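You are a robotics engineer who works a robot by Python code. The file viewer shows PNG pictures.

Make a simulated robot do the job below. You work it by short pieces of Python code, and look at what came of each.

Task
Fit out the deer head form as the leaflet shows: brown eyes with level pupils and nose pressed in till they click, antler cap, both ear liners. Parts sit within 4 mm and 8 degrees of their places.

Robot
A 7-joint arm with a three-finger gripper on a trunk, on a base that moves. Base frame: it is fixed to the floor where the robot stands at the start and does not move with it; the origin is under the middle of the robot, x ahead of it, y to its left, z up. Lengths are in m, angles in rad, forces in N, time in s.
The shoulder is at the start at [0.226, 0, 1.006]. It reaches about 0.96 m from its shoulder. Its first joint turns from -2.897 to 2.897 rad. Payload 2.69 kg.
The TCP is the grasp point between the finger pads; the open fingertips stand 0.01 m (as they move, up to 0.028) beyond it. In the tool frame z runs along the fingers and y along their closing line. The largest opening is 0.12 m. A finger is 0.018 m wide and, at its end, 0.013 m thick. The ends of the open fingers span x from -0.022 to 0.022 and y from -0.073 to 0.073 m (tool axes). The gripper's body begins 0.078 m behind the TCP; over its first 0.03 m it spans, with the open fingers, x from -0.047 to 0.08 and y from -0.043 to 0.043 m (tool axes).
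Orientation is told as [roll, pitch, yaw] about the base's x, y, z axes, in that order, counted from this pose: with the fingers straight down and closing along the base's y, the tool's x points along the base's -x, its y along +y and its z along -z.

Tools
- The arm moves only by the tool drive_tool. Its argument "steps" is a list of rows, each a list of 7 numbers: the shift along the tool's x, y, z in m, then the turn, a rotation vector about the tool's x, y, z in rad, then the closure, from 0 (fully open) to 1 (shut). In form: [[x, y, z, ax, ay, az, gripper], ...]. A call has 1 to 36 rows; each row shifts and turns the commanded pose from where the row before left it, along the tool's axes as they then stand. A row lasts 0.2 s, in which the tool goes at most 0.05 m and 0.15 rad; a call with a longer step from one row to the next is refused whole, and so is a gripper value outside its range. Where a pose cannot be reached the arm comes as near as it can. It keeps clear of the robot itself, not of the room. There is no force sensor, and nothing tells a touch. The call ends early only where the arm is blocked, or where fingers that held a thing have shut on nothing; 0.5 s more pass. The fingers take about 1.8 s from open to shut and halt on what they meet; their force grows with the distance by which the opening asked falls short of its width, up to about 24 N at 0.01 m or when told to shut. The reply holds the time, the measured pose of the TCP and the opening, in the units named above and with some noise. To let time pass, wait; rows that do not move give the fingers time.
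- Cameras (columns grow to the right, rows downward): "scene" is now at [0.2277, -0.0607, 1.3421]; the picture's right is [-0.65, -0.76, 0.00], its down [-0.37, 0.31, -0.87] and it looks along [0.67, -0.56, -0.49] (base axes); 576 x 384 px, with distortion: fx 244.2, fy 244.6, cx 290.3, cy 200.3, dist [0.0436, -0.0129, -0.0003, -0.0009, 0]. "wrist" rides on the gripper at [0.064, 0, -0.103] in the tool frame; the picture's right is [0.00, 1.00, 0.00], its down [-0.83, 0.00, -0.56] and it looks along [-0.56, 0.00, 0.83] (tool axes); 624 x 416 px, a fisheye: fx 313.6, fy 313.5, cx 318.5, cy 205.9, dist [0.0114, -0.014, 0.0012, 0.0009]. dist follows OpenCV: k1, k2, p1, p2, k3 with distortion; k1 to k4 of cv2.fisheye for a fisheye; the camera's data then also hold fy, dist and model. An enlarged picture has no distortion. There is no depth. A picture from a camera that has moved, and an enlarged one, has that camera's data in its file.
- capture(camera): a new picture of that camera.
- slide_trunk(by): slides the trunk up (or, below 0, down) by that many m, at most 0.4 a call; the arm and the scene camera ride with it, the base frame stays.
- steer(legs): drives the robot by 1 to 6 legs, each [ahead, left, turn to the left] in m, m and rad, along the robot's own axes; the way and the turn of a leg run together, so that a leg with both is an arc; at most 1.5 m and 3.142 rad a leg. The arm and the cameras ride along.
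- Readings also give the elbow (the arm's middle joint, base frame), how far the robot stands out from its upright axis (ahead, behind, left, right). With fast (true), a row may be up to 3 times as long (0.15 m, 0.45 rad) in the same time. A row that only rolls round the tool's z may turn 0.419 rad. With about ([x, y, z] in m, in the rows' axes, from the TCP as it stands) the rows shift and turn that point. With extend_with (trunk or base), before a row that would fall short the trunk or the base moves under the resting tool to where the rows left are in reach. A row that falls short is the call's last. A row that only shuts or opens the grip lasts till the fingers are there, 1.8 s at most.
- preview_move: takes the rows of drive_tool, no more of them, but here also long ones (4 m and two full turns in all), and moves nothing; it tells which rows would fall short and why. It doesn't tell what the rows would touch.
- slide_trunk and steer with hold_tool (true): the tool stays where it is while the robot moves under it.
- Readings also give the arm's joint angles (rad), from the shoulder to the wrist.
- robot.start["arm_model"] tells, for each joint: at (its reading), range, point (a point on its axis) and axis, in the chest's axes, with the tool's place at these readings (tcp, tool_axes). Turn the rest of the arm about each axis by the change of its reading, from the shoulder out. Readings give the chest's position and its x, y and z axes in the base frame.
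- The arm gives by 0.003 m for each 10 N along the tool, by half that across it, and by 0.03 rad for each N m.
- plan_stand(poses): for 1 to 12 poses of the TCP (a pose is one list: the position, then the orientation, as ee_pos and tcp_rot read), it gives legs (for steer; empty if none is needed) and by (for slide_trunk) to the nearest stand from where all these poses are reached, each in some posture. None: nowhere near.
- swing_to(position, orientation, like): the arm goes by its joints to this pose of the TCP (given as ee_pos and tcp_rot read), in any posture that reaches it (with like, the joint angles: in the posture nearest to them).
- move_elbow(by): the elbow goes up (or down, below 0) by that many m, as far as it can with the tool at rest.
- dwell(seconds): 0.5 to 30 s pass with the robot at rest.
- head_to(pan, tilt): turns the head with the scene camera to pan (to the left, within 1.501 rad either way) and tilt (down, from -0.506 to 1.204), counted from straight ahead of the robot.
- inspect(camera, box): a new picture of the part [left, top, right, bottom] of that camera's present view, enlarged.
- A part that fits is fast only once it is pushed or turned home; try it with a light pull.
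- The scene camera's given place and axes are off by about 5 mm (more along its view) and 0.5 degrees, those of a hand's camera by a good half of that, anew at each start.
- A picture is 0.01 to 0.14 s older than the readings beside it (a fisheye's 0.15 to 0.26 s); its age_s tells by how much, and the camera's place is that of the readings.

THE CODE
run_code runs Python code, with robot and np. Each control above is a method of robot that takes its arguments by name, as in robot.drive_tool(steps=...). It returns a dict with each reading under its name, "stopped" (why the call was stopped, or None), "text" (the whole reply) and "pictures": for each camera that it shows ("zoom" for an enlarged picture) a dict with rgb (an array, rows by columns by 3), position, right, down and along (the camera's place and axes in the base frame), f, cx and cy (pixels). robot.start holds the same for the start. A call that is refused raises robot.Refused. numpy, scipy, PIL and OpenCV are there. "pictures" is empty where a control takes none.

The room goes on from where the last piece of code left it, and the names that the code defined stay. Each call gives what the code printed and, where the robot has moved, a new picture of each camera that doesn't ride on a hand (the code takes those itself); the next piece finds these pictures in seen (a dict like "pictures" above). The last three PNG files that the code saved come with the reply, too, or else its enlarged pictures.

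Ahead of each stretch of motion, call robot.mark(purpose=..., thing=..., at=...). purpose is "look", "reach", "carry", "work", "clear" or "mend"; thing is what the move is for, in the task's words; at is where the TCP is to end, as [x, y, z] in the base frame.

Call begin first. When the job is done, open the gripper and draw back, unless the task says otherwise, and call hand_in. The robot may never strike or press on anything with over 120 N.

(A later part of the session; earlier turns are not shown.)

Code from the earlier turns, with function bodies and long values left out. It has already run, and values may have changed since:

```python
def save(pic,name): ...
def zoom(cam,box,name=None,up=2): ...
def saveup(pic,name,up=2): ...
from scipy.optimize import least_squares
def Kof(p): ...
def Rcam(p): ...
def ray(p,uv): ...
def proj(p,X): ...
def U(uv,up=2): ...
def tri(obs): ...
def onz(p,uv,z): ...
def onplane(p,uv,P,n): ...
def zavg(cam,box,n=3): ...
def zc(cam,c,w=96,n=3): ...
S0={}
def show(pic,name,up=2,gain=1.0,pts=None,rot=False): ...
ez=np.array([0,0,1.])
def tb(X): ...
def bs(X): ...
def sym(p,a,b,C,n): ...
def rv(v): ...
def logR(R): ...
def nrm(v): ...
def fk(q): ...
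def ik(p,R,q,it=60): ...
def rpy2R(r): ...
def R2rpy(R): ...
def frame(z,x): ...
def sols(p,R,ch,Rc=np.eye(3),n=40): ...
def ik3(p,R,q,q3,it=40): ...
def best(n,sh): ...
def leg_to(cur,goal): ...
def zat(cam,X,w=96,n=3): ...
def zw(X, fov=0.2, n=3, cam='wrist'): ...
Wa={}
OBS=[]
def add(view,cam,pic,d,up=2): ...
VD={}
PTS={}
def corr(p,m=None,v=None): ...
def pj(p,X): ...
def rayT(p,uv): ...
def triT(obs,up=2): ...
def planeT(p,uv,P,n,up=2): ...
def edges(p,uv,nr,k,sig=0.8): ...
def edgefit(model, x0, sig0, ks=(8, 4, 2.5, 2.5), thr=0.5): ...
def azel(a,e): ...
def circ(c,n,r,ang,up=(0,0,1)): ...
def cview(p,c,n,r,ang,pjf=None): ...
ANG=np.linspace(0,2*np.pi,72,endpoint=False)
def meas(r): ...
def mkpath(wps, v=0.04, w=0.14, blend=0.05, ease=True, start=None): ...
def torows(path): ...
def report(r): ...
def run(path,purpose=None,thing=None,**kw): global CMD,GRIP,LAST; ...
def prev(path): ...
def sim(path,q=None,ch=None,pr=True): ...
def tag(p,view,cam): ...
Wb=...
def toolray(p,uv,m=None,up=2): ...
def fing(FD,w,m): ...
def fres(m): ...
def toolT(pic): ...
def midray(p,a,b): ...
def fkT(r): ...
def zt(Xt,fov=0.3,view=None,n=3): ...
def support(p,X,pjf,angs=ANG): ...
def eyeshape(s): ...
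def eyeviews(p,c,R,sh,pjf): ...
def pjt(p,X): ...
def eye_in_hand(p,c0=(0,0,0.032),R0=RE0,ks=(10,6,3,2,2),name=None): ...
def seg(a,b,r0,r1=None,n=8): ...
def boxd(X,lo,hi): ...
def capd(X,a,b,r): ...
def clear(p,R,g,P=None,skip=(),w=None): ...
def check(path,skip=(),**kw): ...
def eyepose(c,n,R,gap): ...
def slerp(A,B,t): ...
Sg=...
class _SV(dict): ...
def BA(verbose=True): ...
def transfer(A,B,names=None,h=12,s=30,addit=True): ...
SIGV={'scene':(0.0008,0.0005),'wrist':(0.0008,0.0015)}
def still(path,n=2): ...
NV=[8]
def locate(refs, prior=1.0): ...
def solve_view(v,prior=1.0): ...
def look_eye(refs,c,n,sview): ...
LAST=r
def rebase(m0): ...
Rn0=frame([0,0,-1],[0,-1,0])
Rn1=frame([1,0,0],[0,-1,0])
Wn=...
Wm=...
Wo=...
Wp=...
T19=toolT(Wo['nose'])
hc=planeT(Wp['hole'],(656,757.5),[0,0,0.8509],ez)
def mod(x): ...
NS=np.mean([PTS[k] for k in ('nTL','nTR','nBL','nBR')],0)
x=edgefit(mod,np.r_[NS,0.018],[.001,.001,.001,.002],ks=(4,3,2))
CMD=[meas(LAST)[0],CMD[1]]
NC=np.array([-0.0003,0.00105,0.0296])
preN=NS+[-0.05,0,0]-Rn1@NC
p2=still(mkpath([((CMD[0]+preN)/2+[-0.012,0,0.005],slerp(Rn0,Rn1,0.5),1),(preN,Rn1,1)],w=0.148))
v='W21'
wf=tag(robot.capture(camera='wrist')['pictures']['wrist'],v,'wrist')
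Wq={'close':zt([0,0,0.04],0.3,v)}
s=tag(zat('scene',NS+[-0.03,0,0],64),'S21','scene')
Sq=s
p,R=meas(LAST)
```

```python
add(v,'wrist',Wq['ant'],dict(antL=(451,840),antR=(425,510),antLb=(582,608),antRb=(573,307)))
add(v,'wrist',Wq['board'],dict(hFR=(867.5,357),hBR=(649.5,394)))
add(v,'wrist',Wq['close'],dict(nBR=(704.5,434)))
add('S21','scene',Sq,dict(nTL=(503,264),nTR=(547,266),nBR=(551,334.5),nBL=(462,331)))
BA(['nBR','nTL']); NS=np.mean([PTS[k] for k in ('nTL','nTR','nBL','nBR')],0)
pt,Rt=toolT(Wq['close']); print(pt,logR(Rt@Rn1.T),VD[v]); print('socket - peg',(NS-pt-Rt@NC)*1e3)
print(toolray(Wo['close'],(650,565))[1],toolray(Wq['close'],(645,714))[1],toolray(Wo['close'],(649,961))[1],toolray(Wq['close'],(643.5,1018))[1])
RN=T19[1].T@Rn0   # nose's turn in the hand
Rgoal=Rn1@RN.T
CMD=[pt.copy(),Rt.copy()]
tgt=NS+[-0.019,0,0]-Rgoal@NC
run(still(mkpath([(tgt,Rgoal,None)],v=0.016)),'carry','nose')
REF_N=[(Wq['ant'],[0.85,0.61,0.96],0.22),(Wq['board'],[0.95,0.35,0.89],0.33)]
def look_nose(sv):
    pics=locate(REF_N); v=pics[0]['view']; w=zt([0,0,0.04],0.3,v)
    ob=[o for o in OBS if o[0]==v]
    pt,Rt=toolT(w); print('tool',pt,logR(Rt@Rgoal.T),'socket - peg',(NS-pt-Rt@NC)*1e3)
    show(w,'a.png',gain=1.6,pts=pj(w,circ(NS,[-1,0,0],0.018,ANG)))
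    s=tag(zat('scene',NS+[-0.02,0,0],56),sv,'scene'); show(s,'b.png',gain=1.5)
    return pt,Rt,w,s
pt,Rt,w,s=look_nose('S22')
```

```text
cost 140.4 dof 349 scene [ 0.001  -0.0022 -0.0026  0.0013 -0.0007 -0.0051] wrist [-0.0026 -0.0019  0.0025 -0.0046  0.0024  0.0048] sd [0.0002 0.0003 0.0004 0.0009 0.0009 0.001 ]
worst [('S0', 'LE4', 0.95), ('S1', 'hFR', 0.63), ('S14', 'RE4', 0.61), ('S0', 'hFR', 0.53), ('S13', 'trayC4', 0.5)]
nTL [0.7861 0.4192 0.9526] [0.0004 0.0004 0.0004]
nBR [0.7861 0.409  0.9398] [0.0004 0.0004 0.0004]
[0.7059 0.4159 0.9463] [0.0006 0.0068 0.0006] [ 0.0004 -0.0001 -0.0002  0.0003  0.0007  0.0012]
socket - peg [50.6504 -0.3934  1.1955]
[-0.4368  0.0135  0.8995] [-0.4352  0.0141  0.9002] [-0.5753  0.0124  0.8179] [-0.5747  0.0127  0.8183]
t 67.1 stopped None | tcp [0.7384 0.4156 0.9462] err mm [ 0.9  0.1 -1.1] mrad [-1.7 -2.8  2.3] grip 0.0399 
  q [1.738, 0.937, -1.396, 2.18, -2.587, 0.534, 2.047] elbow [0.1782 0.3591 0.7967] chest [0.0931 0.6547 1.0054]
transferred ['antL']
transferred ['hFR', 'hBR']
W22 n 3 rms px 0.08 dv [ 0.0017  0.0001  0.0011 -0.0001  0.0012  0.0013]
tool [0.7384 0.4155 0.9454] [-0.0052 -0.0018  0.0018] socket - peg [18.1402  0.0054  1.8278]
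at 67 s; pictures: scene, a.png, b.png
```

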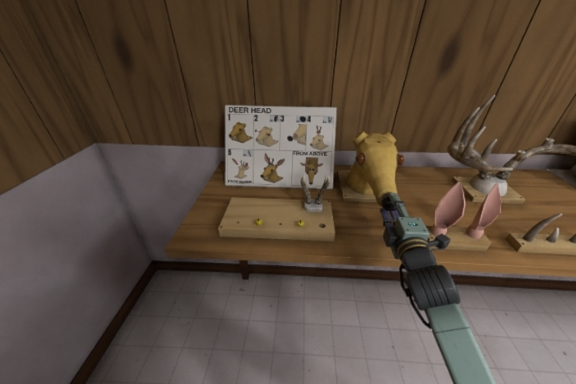

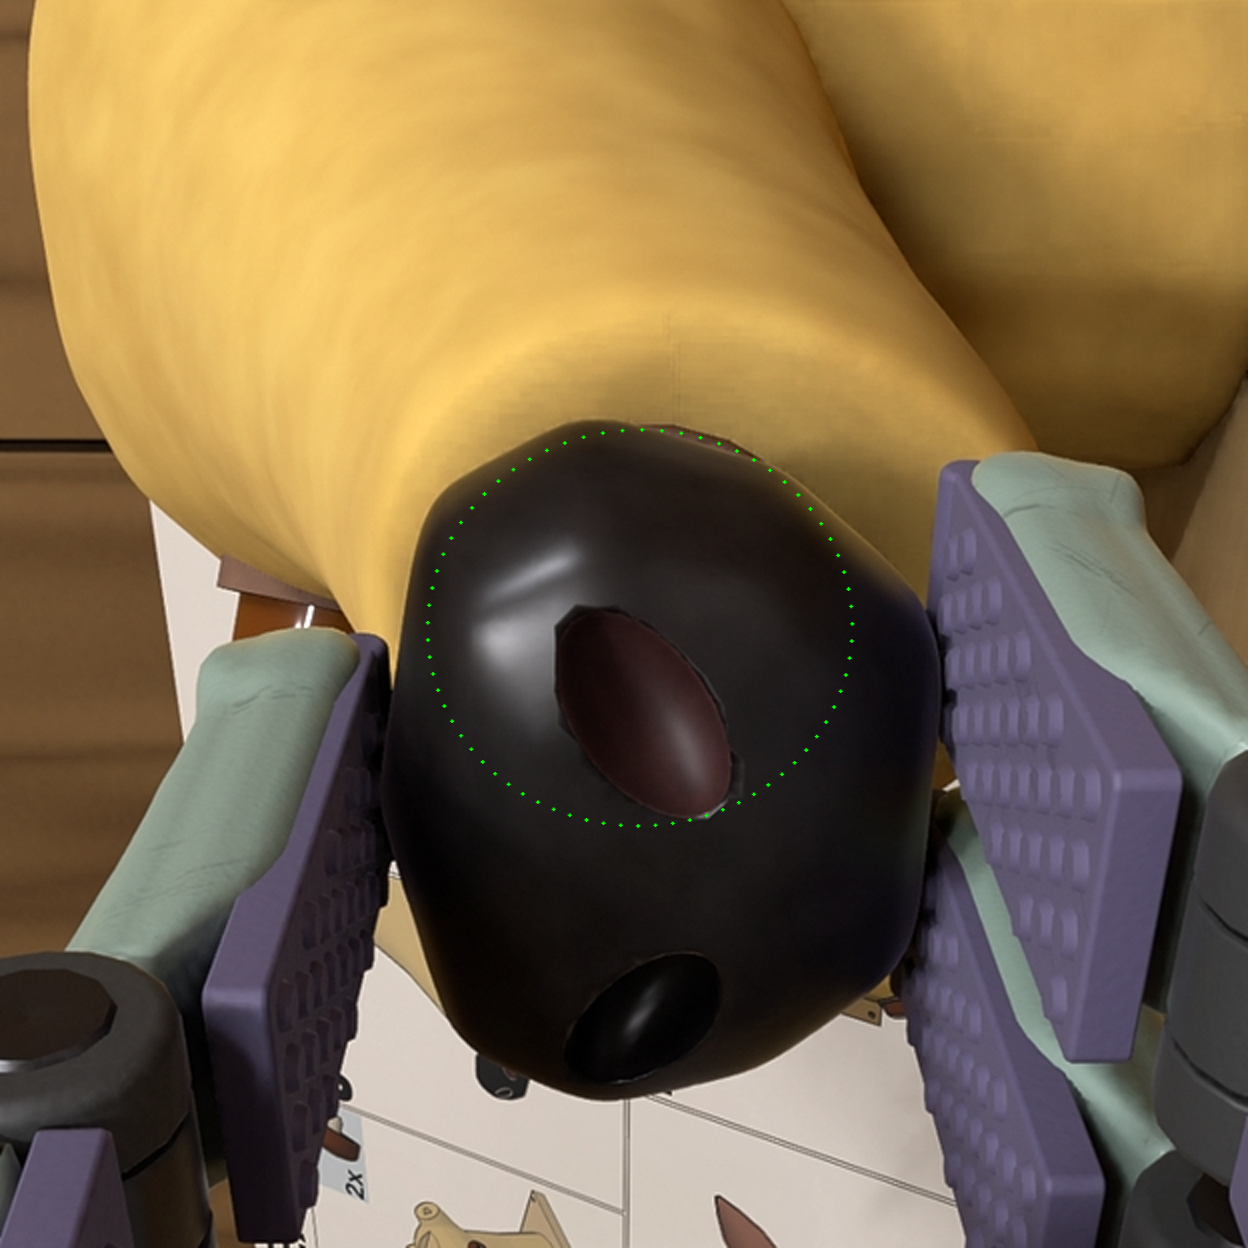

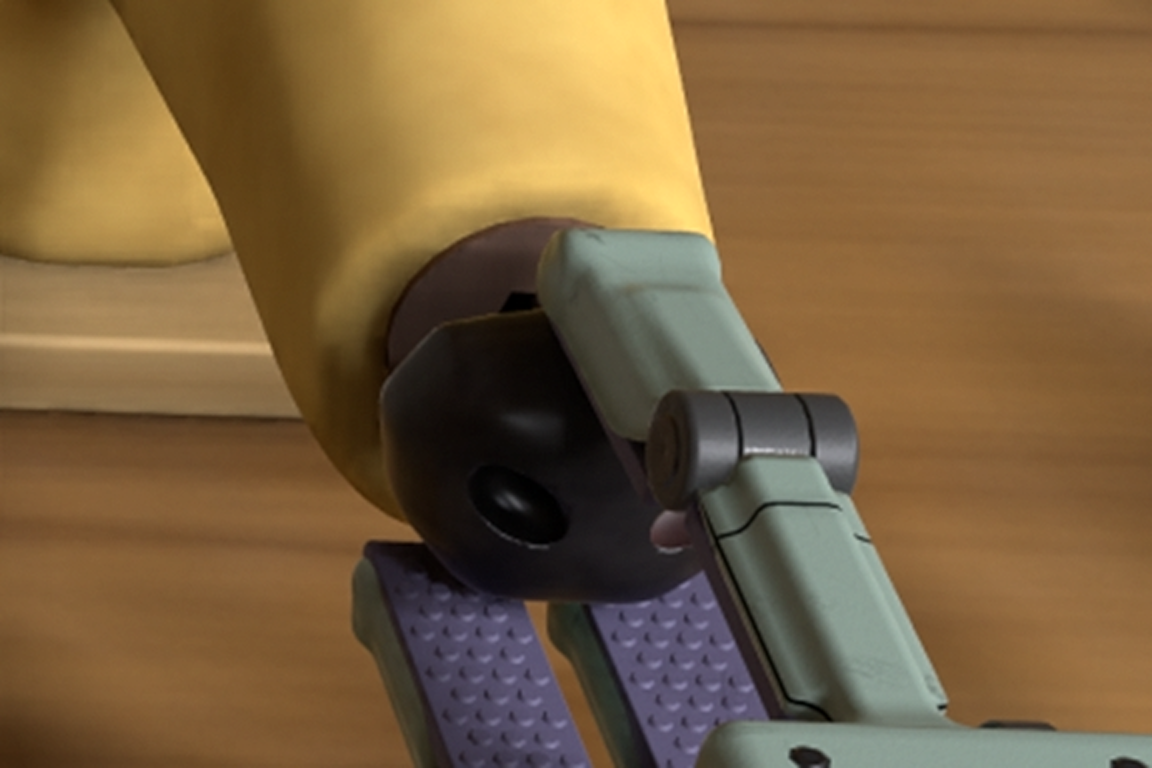

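```python
add('S22','scene',s,dict(nTL=(509,292))); transfer(Sq,s,['nTL'],addit=False); solve_view('S22')
no2t=T19[1].T@(PTS['no2']+[-0.0006,0.0001,0]-T19[0])
T21=toolT(Wq['close'])
print('S21',pj(Sq,T21[0]+T21[1]@no2t)*2+0.5,(566,584),'S22',pj(s,pt+Rt@no2t)*2+0.5,(519,504),'px/mm',2*s['f']/720)
B=[o[2] for o in OBS if o[0]=='W22' and o[3]=='antL'][0]
show(B,'a.png',gain=1.6,pts=pj(B,[PTS[k] for k in ('antL','antR','antLb','antRb')]))
```

```text
transferred ['nTL']
S22 n 1 rms px 0.02 dv [ 0.0003 -0.0001 -0.0001  0.      0.0001 -0.    ]
S21 [[564.571  580.0807]] (566, 584) S22 [[510.9357 501.5498]] (519, 504) px/mm 7.021388888888889
at 67 s; pictures: a.png
```

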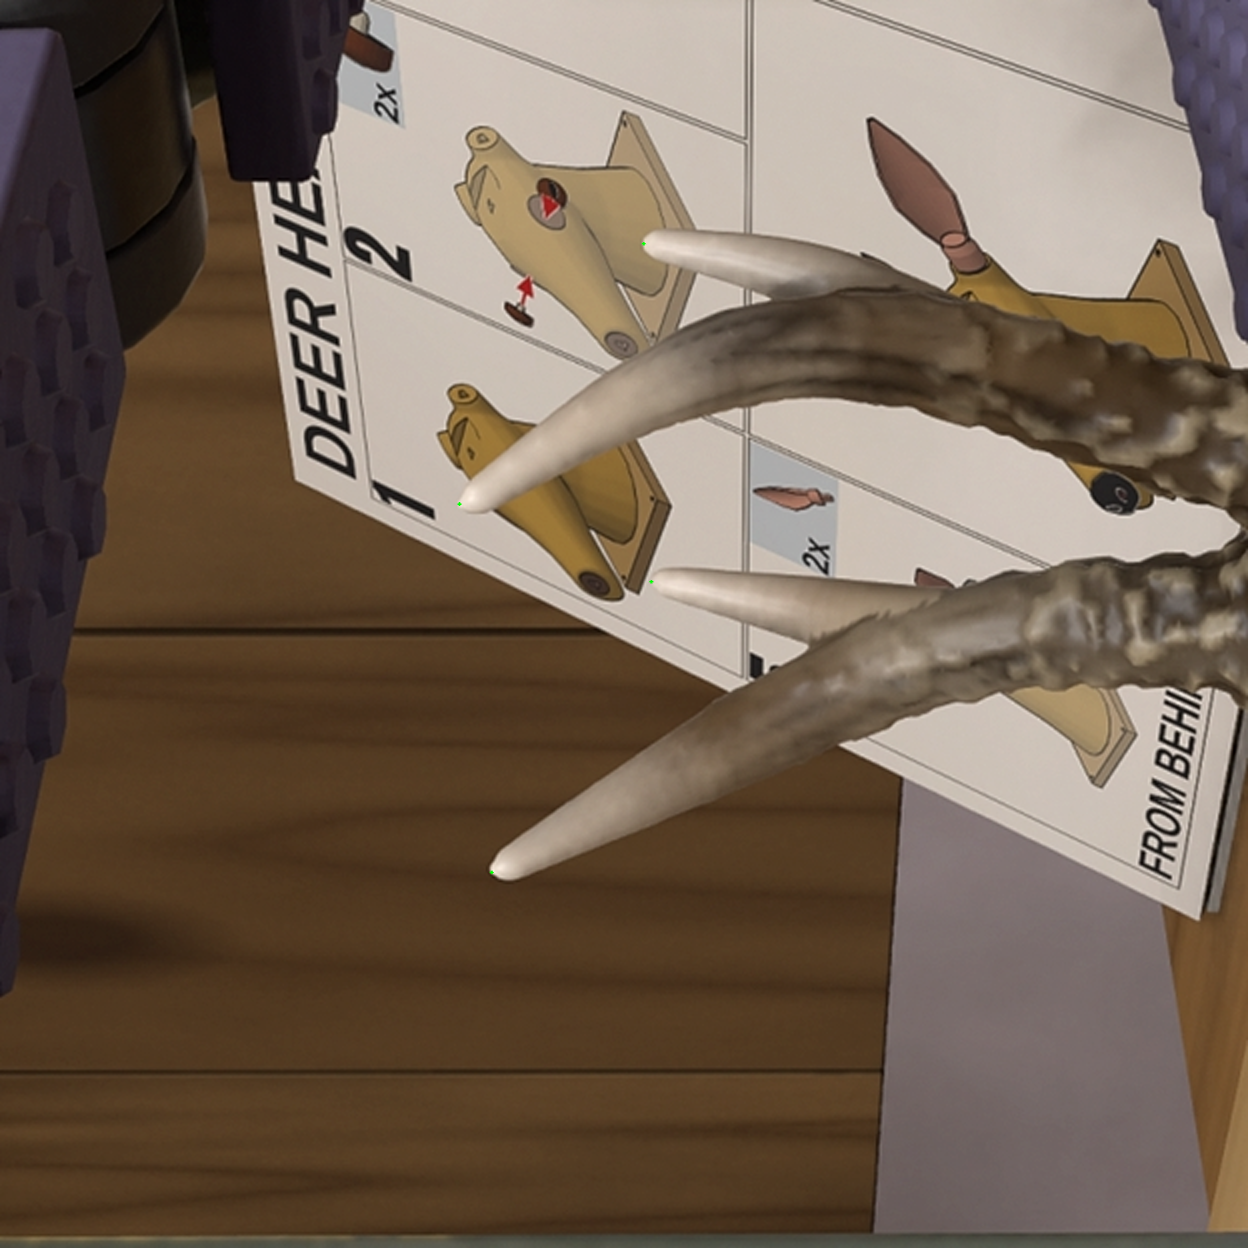

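```python
add('W22','wrist',B,dict(antR=(459,504),antLb=(651,581),antRb=(642,244),lfTL=(297,479),lfBL=(1199,920)))
add('W21','wrist',Wq['ant'],dict(lfTL=(263,600),lfBL=(1060,965)))
add('S0','scene',S0['leaf'],dict(lfTL=(213,45),lfBL=(131,622)))
BA(['lfTL','lfBL']); NS=np.mean([PTS[k] for k in ('nTL','nTR','nBL','nBR')],0)
def joint(wpic,sobs):
    v=wpic['view']; ob=[o for o in OBS if o[0]==v and o[3] in PTS]; sg=SIGV['wrist']
    def res(x):
        VD[v]=x; pt,Rt=toolT(wpic)
        return np.concatenate([(pj(o[2],PTS[o[3]])[0]-o[4])/0.5 for o in ob]+[x/np.array([sg[0]]*3+[sg[1]]*3)]+[(pj(sp,pt+Rt@Xt)[0]-U(uv))/0.7 for sp,Xt,uv in sobs])
    r=least_squares(res,np.zeros(6),x_scale=0.001); VD[v]=r.x; print(r.fun.round(1)); return toolT(wpic)
T21=toolT(Wq['close']); pt,Rt=toolT(w); print('wrist only',(NS-pt-Rt@NC)*1e3)
X=planeT(Sq,(566,584),T21[0]+T21[1]@no2t,[1,0,0]); no2s=T21[1].T@(X-T21[0]); print(no2s-no2t)
pt,Rt=joint(w,[(s,no2s,(519,504))]); print('joint',(NS-pt-Rt@NC)*1e3,logR(Rt@Rgoal.T))
```

```text
cost 149.0 dof 369 scene [ 0.001  -0.0024 -0.003   0.0012 -0.0005 -0.0051] wrist [-0.0025 -0.0019  0.0024 -0.0046  0.0024  0.005 ] sd [0.0002 0.0003 0.0004 0.0008 0.0008 0.0009]
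worst [('S0', 'LE4', 0.96), ('S14', 'RE4', 0.61), ('S1', 'hFR', 0.59), ('S0', 'hFR', 0.56), ('S2', 'antR', 0.52)]
lfTL [1.1725 0.9579 1.0847] [0.0025 0.0008 0.0007]
lfBL [1.0208 0.9562 0.8245] [0.0026 0.0006 0.0009]
wrist only [18.1454  0.0907  1.846 ]
[0.0005 0.0009 0.    ]
[ 0.5  0.  -0.   1.4  0.2  0.3  0.5  0.5  0.3  0.3  0.8  0.4 -0.8 -1.  -0.4 -0.8  1.8 -0.3  1.  -0.4  0.6  0.7 -2.6  1.7]
joint [18.0848  0.2767  1.77  ] [-0.0052 -0.0021  0.0022]
at 67 s; pictures: none, as the robot has not moved
```

```python
Rc_=rv([0.004,0.001,-0.001])@CMD[1]
seat=CMD[0]+np.array([0.0181,0.0005,0.0020]); nN=np.array([-1.,0,0])
run(still([(seat+nN*g,Rc_,1.0) for g in (0.0172,0.015,0.0125,0.010,0.0075,0.005)]),'work','nose')
REF_N=[(B,[0.85,0.61,0.96],0.24),(Wq['board'],[0.95,0.35,0.89],0.33)]
pt,Rt,w,s=look_nose('S23')
```

```text
t 68.7 stopped None | tcp [0.7513 0.4164 0.9485] err mm [ 0.7  0.4 -0.8] mrad [4.3 2.2 3.3] grip 0.0399 
  q [1.691, 0.939, -1.368, 2.149, -2.587, 0.545, 2.051] elbow [0.1952 0.3579 0.8003] chest [0.0933 0.6546 1.0053]
transferred ['antL', 'antLb', 'antRb', 'lfTL', 'lfBL']
transferred ['hFR', 'hBR']
W23 n 7 rms px 3.96 dv [ 0.001   0.0012 -0.0006 -0.0007  0.0001  0.0004]
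tool [0.7499 0.4151 0.9477] [0.0025 0.0018 0.0026] socket - peg [ 6.4778  0.3009 -0.058 ]
at 69 s; pictures: scene, a.png, b.png
```

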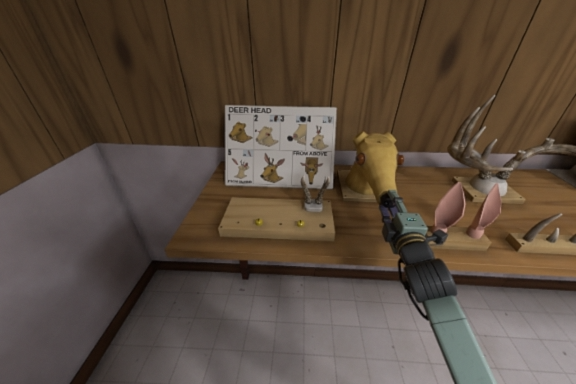

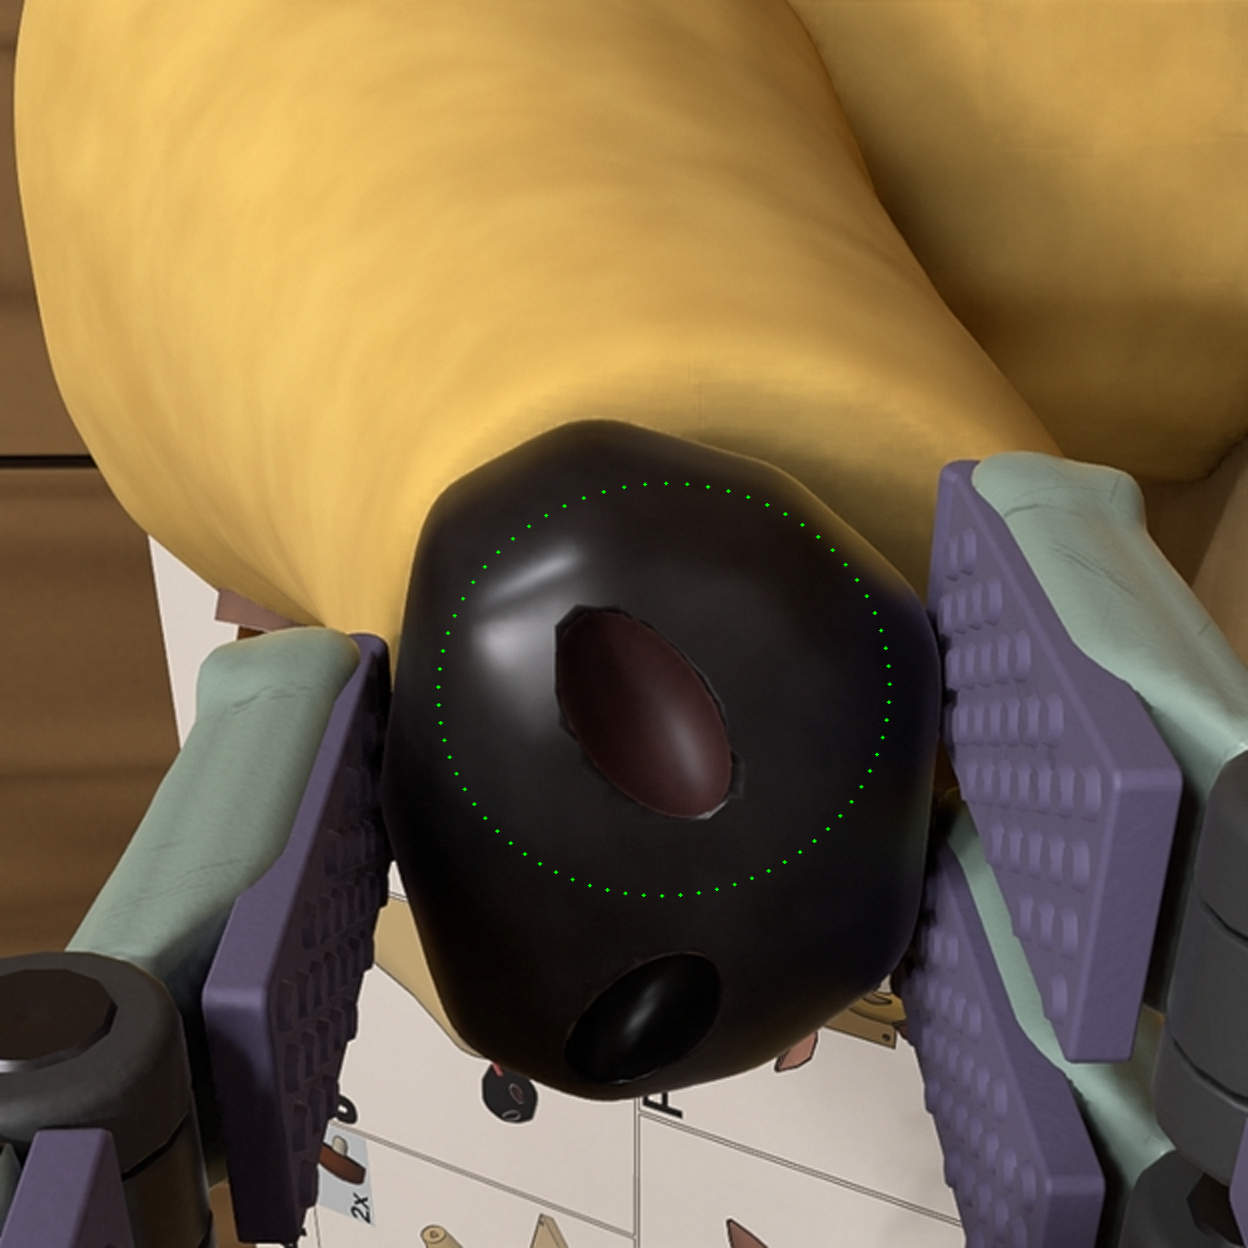

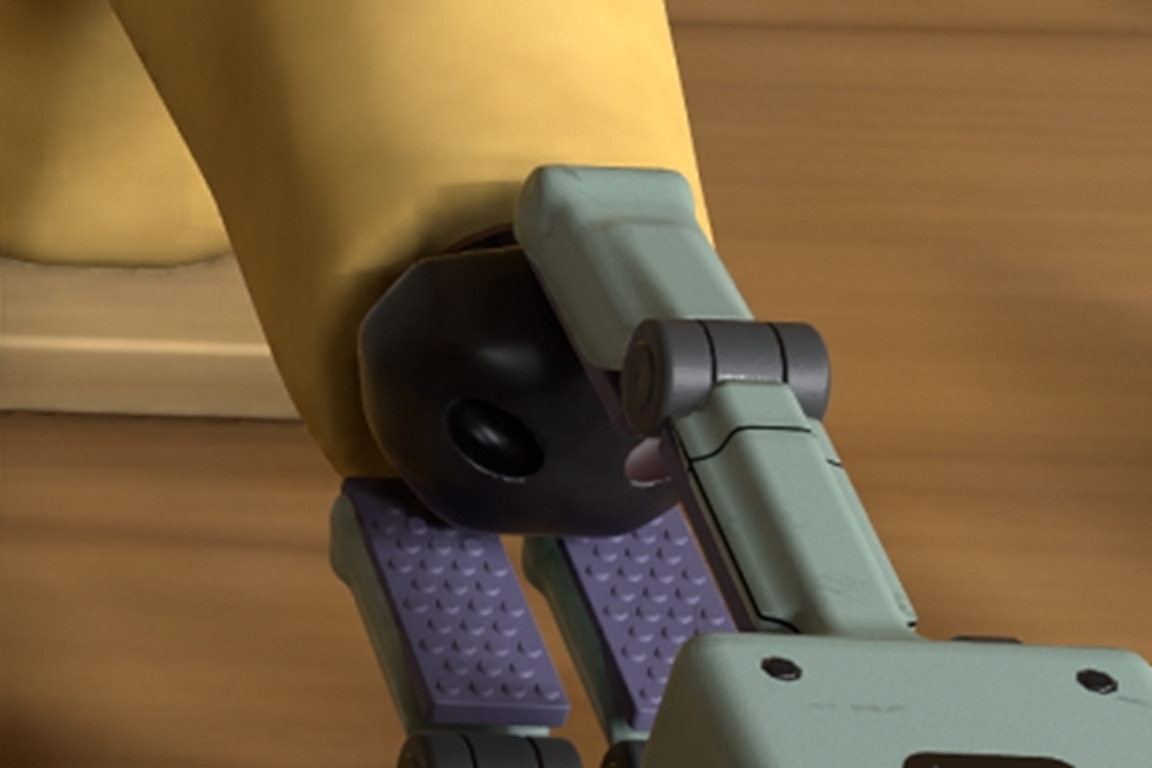

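```python
run(still([(seat+nN*g,CMD[1],1.0) for g in (0.002,-0.001,-0.004,-0.0075)]),'work','nose')
pt,Rt,w,s=look_nose('S24'); sA=s
```

```text
t 70.0 stopped None | tcp [0.7579 0.4153 0.9473] err mm [-5.2 -0.8 -2. ] mrad [6.3 0.2 2.3] grip 0.0399 
  q [1.67, 0.939, -1.363, 2.129, -2.599, 0.543, 2.058] elbow [0.1988 0.3552 0.798 ] chest [0.0924 0.6532 1.0069]
transferred ['antL', 'antLb', 'antRb', 'lfTL', 'lfBL']
transferred ['hFR', 'hBR']
W24 n 7 rms px 6.15 dv [-0.0001  0.0007 -0.0009  0.0016 -0.0008 -0.0007]
tool [0.7569 0.4154 0.9473] [ 0.0034  0.0029 -0.0006] socket - peg [-0.5023  0.0932  0.3455]
at 70 s; pictures: scene, a.png, b.png
```

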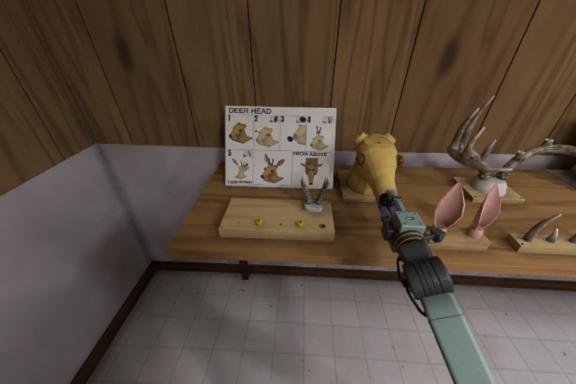

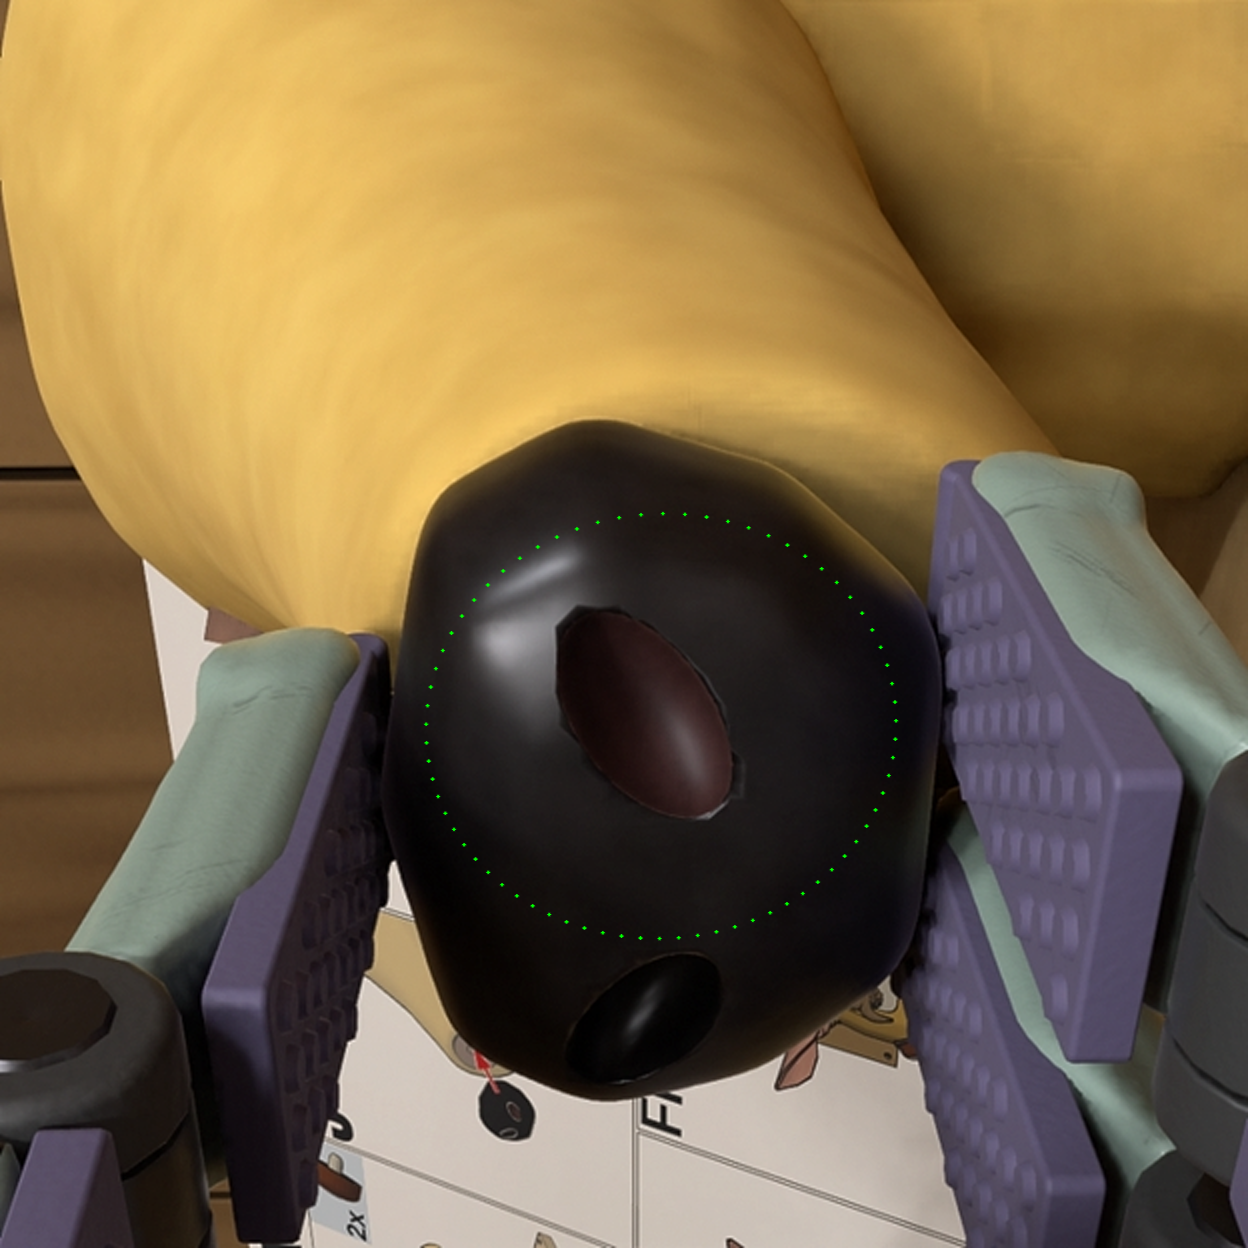

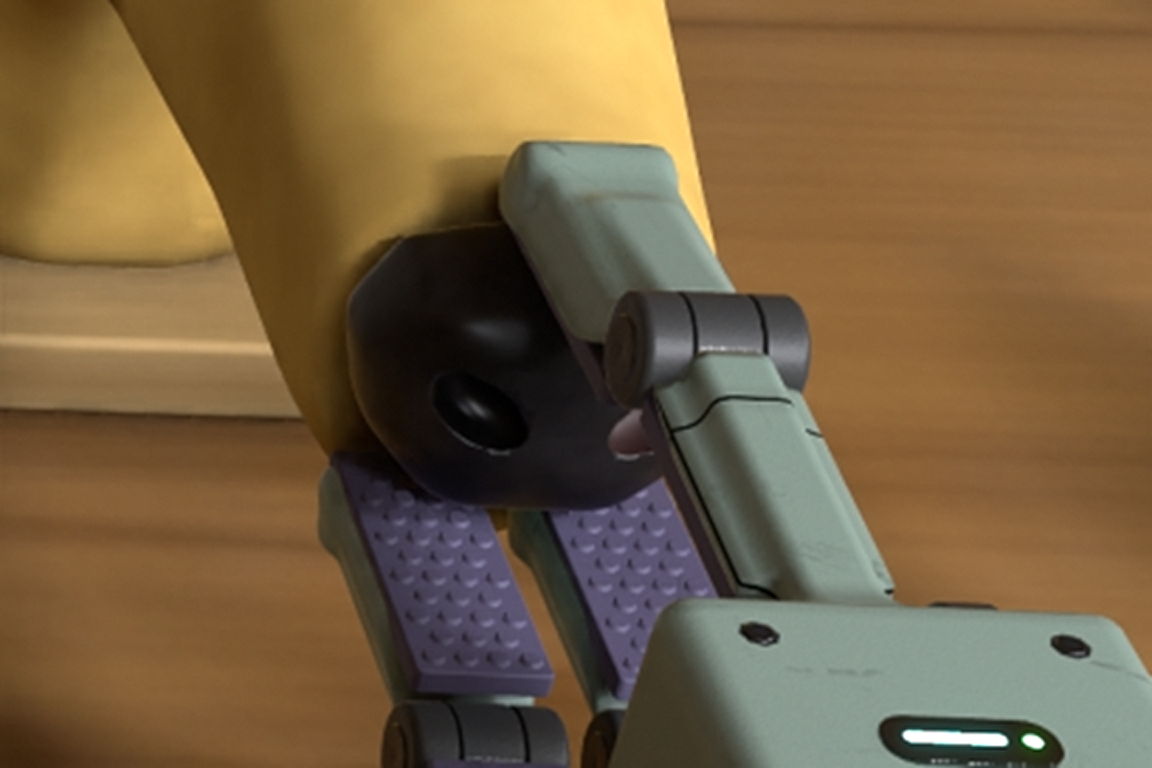

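```python
seat=seat+[0.0008,-0.0005,-0.001]
run(still([(seat+nN*g,CMD[1],1.0) for g in (-0.0075,-0.003,0.0,0.003)]),'work','nose')
pt,Rt,w,s=look_nose('S25')
```

```text
t 71.3 stopped None | tcp [0.7579 0.4153 0.9472] err mm [ 4.5 -0.3 -1.1] mrad [6.3 0.2 2.3] grip 0.0399 
  q [1.672, 0.934, -1.361, 2.131, -2.595, 0.545, 2.051] elbow [0.1971 0.3604 0.7987] chest [0.0933 0.6541 1.0079]
transferred ['antL', 'antLb', 'antRb', 'lfTL', 'lfBL']
transferred ['hFR', 'hBR']
W25 n 7 rms px 6.19 dv [ 0.      0.0005 -0.001   0.001  -0.0008 -0.0006]
tool [0.7568 0.4152 0.9471] [0.0038 0.0016 0.0001] socket - peg [-0.4455  0.201   0.4637]
at 71 s; pictures: scene, a.png, b.png
```

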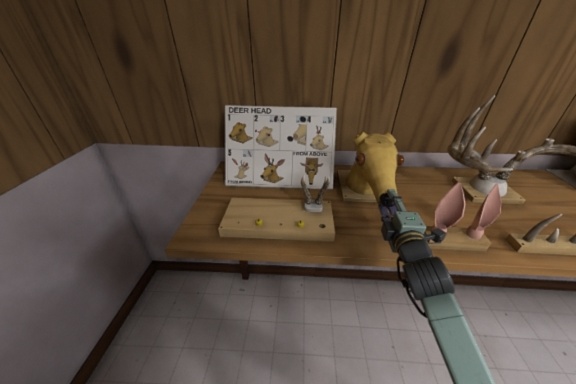

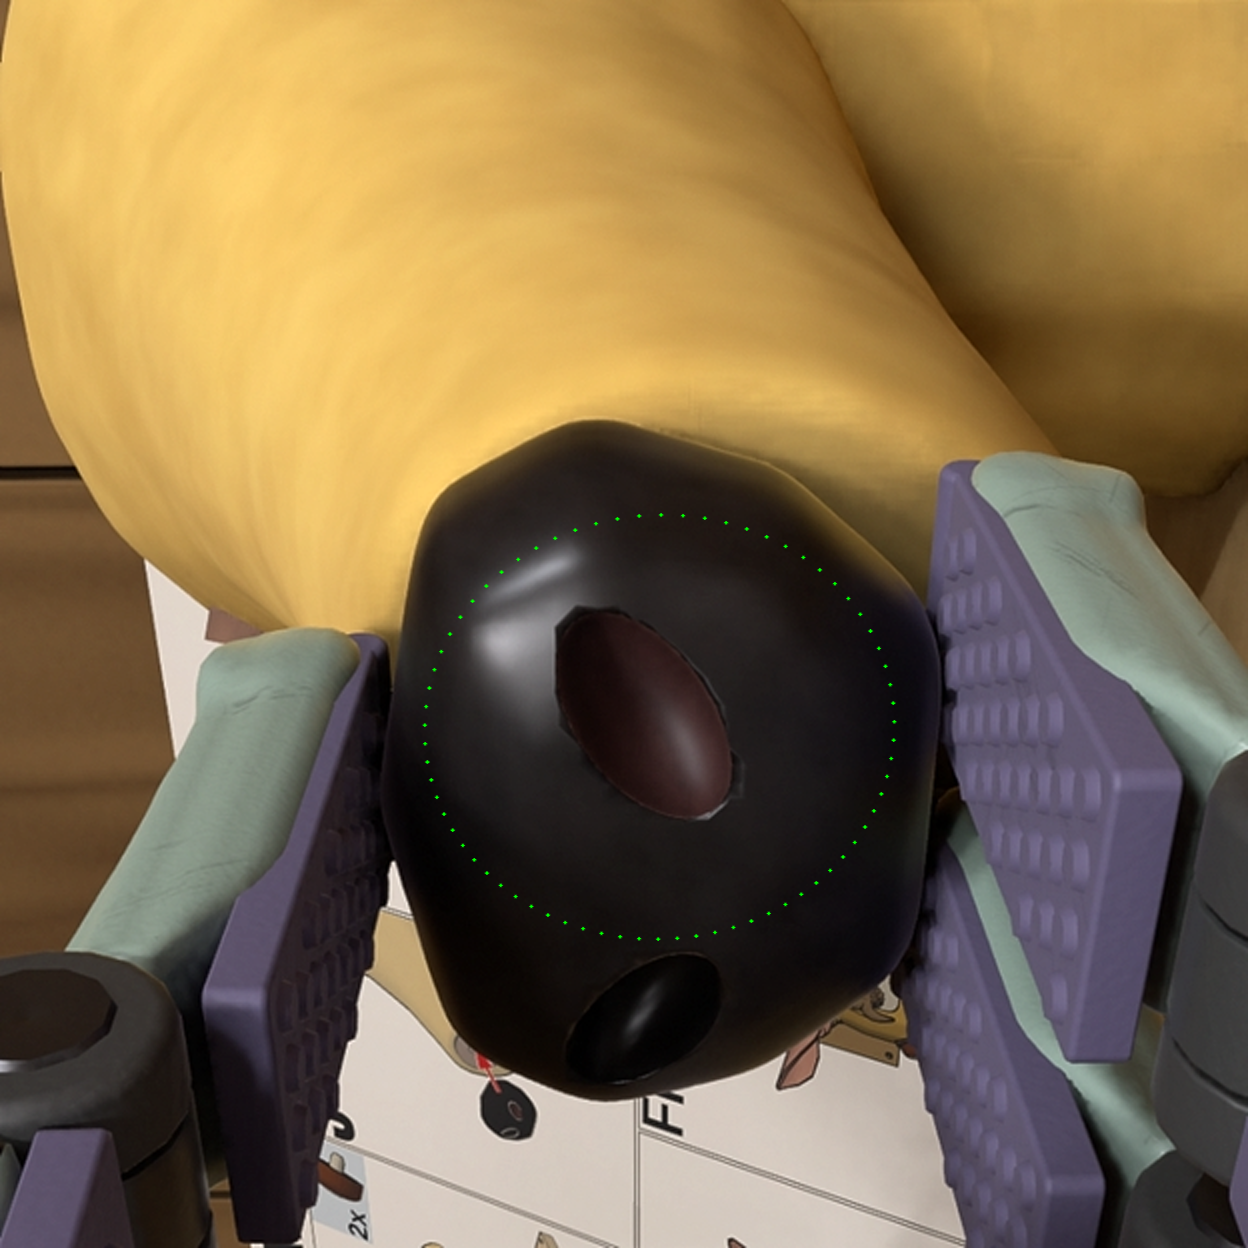

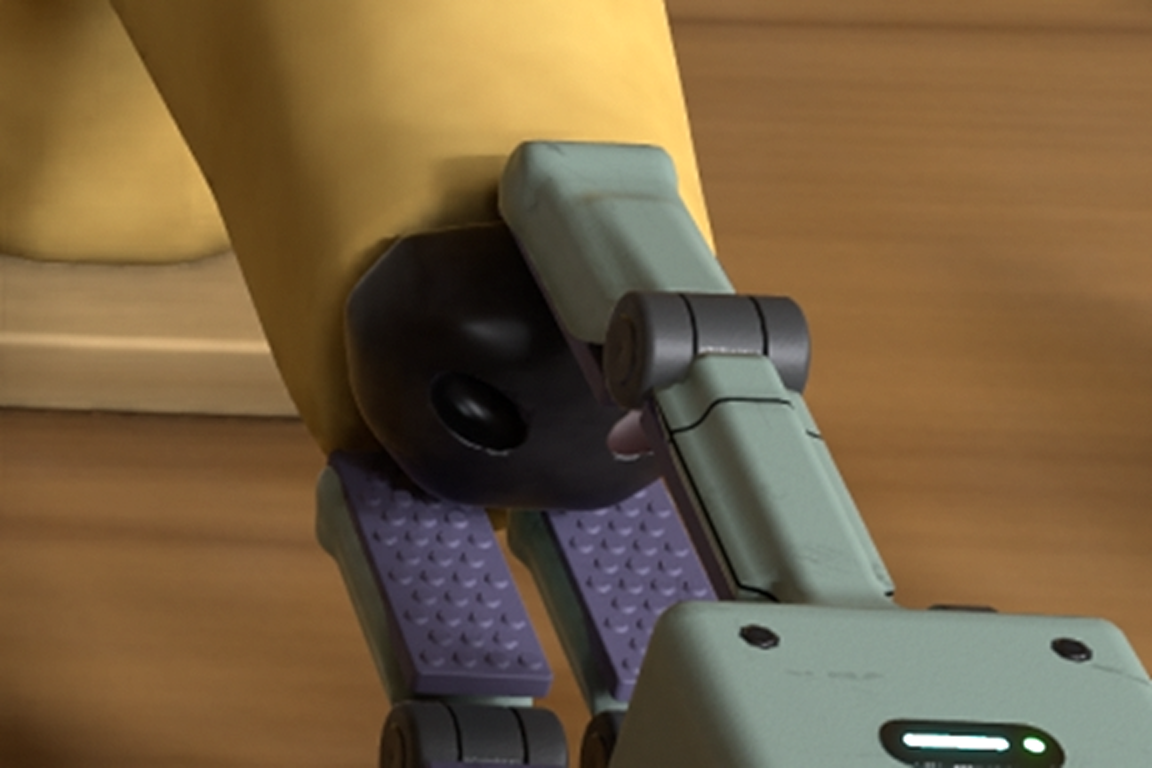

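```python
OBS[:]=[o for o in OBS if o[0] not in ('W23','W24','W25')]
print('plate top',planeT(Wa['nose'],(880,722),[0.8335,0,0],[1,0,0]),planeT(Wa['nose'],(880,747),[0.836,0,0],[1,0,0]))
CP=np.array([0.858,0.616,0.851]); pit=np.radians(35)
Rcap=frame([np.sin(pit),0,-np.cos(pit)],ez)
gcap=np.array([0.860,0.616,0.851+0.001+0.022*np.sin(pit)])-Rcap[:,2]*0.026
s0=seat+[0.001,0,0]
path1=[(s0,CMD[1],1.0),(s0,CMD[1],0.52)]
hv=gcap-Rcap[:,2]*0.055
path1+=mkpath([(s0+nN*0.045,None,0.48),([0.72,0.55,0.97],slerp(CMD[1],Rcap,0.65),0.35),(hv-Rcap[:,2]*0.02,Rcap,0.35),(hv,Rcap,0.35)],blend=0.03,start=path1[-1],w=0.148)
check(path1+[(gcap,Rcap,0.4)]); prev(path1+[(gcap,Rcap,0.4),(gcap+[0,0,0.24],Rcap,0.4)])
```

```text
plate top [0.8335 0.617  0.864 ] [0.836  0.6172 0.8663]
[0.757 0.416 0.948]  [ 1.67  0.93 -1.36  2.13 -2.6   0.54  2.05] el [0.2  0.36 0.8 ] [('head', -0.003, 'fing'), ('earA', 0.087, 'cam')]
[0.757 0.416 0.948]  [ 1.67  0.93 -1.36  2.13 -2.6   0.54  2.05] el [0.2  0.36 0.8 ] [('head', 0.005, 'fing'), ('earA', 0.087, 'cam')]
[0.738 0.416 0.948]  [ 1.74  0.93 -1.39  2.18 -2.58  0.54  2.04] el [0.18 0.36 0.8 ] [('head', 0.021, 'fing'), ('earA', 0.093, 'fing')]
[0.716 0.428 0.95 ]  [ 1.81  1.03 -1.44  2.25 -2.5   0.54  1.99] el [0.15 0.34 0.83] [('head', 0.042, 'fing'), ('earA', 0.104, 'fing')]
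[0.714 0.445 0.953]  [ 1.8   1.16 -1.45  2.26 -2.43  0.55  1.94] el [0.15 0.32 0.87] [('head', 0.043, 'fing'), ('earA', 0.118, 'fing')]
[0.715 0.461 0.956]  [ 1.78  1.3  -1.46  2.27 -2.35  0.55  1.89] el [0.16 0.31 0.91] [('head', 0.044, 'fing'), ('ant', 0.122, 'fing')]
[0.716 0.478 0.958]  [ 1.75  1.43 -1.47  2.27 -2.27  0.55  1.83] el [0.17 0.3  0.96] [('head', 0.048, 'fing'), ('ant', 0.106, 'fing')]
[0.717 0.495 0.961]  [ 1.72  1.57 -1.47  2.26 -2.17  0.55  1.77] el [0.18 0.29 1.01] [('head', 0.054, 'fing'), ('ant', 0.093, 'fing')]
[0.718 0.511 0.964]  [ 1.68  1.71 -1.47  2.26 -2.07  0.55  1.69] el [0.19 0.3  1.06] [('head', 0.059, 'fing'), ('ant', 0.084, 'fing')]
[0.719 0.528 0.966]  [ 1.64  1.84 -1.47  2.24 -1.95  0.55  1.59] el [0.2  0.31 1.11] [('head', 0.065, 'fing'), ('ant', 0.076, 'fing')]
[0.724 0.544 0.967]  [ 1.59  1.95 -1.48  2.21 -1.83  0.57  1.48] el [0.22 0.32 1.14] [('head', 0.071, 'fing'), ('ant', 0.072, 'fing')]
[0.734 0.56  0.966]  [ 1.5   2.04 -1.5   2.16 -1.72  0.61  1.36] el [0.25 0.34 1.17] [('ant', 0.067, 'fing'), ('head', 0.076, 'fing')]
[0.751 0.575 0.961]  [ 1.39  2.09 -1.54  2.09 -1.64  0.67  1.23] el [0.28 0.35 1.19] [('ant', 0.054, 'fing'), ('head', 0.081, 'fing')]
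[0.77  0.59  0.956]  [ 1.27  2.13 -1.58  2.   -1.57  0.75  1.11] el [0.32 0.37 1.2 ] [('ant', 0.04, 'fing'), ('head', 0.092, 'fing')]
[0.789 0.605 0.951]  [ 1.14  2.15 -1.64  1.91 -1.53  0.84  1.  ] el [0.35 0.39 1.2 ] [('ant', 0.031, 'fing'), ('head', 0.104, 'fing')]
[0.805 0.616 0.942]  [ 1.03  2.15 -1.69  1.83 -1.51  0.9   0.92] el [0.38 0.41 1.2 ] [('ant', 0.015, 'fing'), ('head', 0.113, 'fing')]
[0.814 0.616 0.931]  [ 1.01  2.13 -1.72  1.81 -1.53  0.89  0.92] el [0.39 0.41 1.2 ] [('ant', 0.009, 'fing'), ('head', 0.113, 'fing')]
[0.845 0.616 0.886]  [ 0.91  2.05 -1.82  1.72 -1.61  0.85  0.94] el [0.42 0.42 1.17] [('ant', 0.002, 'fing'), ('head', 0.116, 'fing')]
every row is in reach
at 71 s; pictures: scene
```

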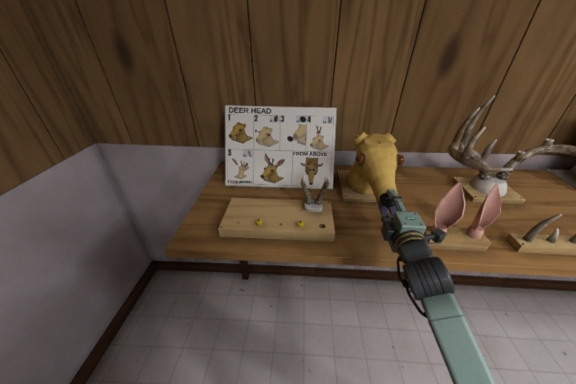

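```python
CMD[1]=CMD[1].copy()
path1=still(path1)
run(path1[:2],'clear','nose'); run(path1[2:],'reach','antler cap')
v='W26'; NV[0]=27
Wr={'cap':tag(zw([0.86,0.61,0.87],0.36),v,'wrist'),'full':tag(robot.capture(camera='wrist')['pictures']['wrist'],v,'wrist')}
show(Wr['cap'],'a.png',gain=1.6); show(Wr['full'],'b.png',gain=1.5)
s=tag(zat('scene',[0.8,0.54,0.94],140),'S26','scene'); show(s,'c.png',gain=1.5)
```

```text
t 72.2 stopped None | tcp [0.7588 0.4156 0.9485] err mm [1.4 0.1 0.2] mrad [ 4.3 -0.8  2.3] grip 0.0574 
  q [1.665, 0.934, -1.358, 2.126, -2.595, 0.543, 2.049] elbow [0.1997 0.3605 0.7985] chest [0.0929 0.6541 1.008 ]
t 75.7 stopped None | tcp [0.8134 0.6157 0.9318] err mm [-0.1 -0.3  0.8] mrad [2.5 1.9 1.7] grip 0.0783 
  q [1.018, 1.885, -1.508, 1.803, -1.712, 1.143, 0.897] elbow [0.4008 0.3863 1.1206] chest [0.0933 0.6541 1.0065]
at 76 s; pictures: scene, a.png, b.png, c.png
```

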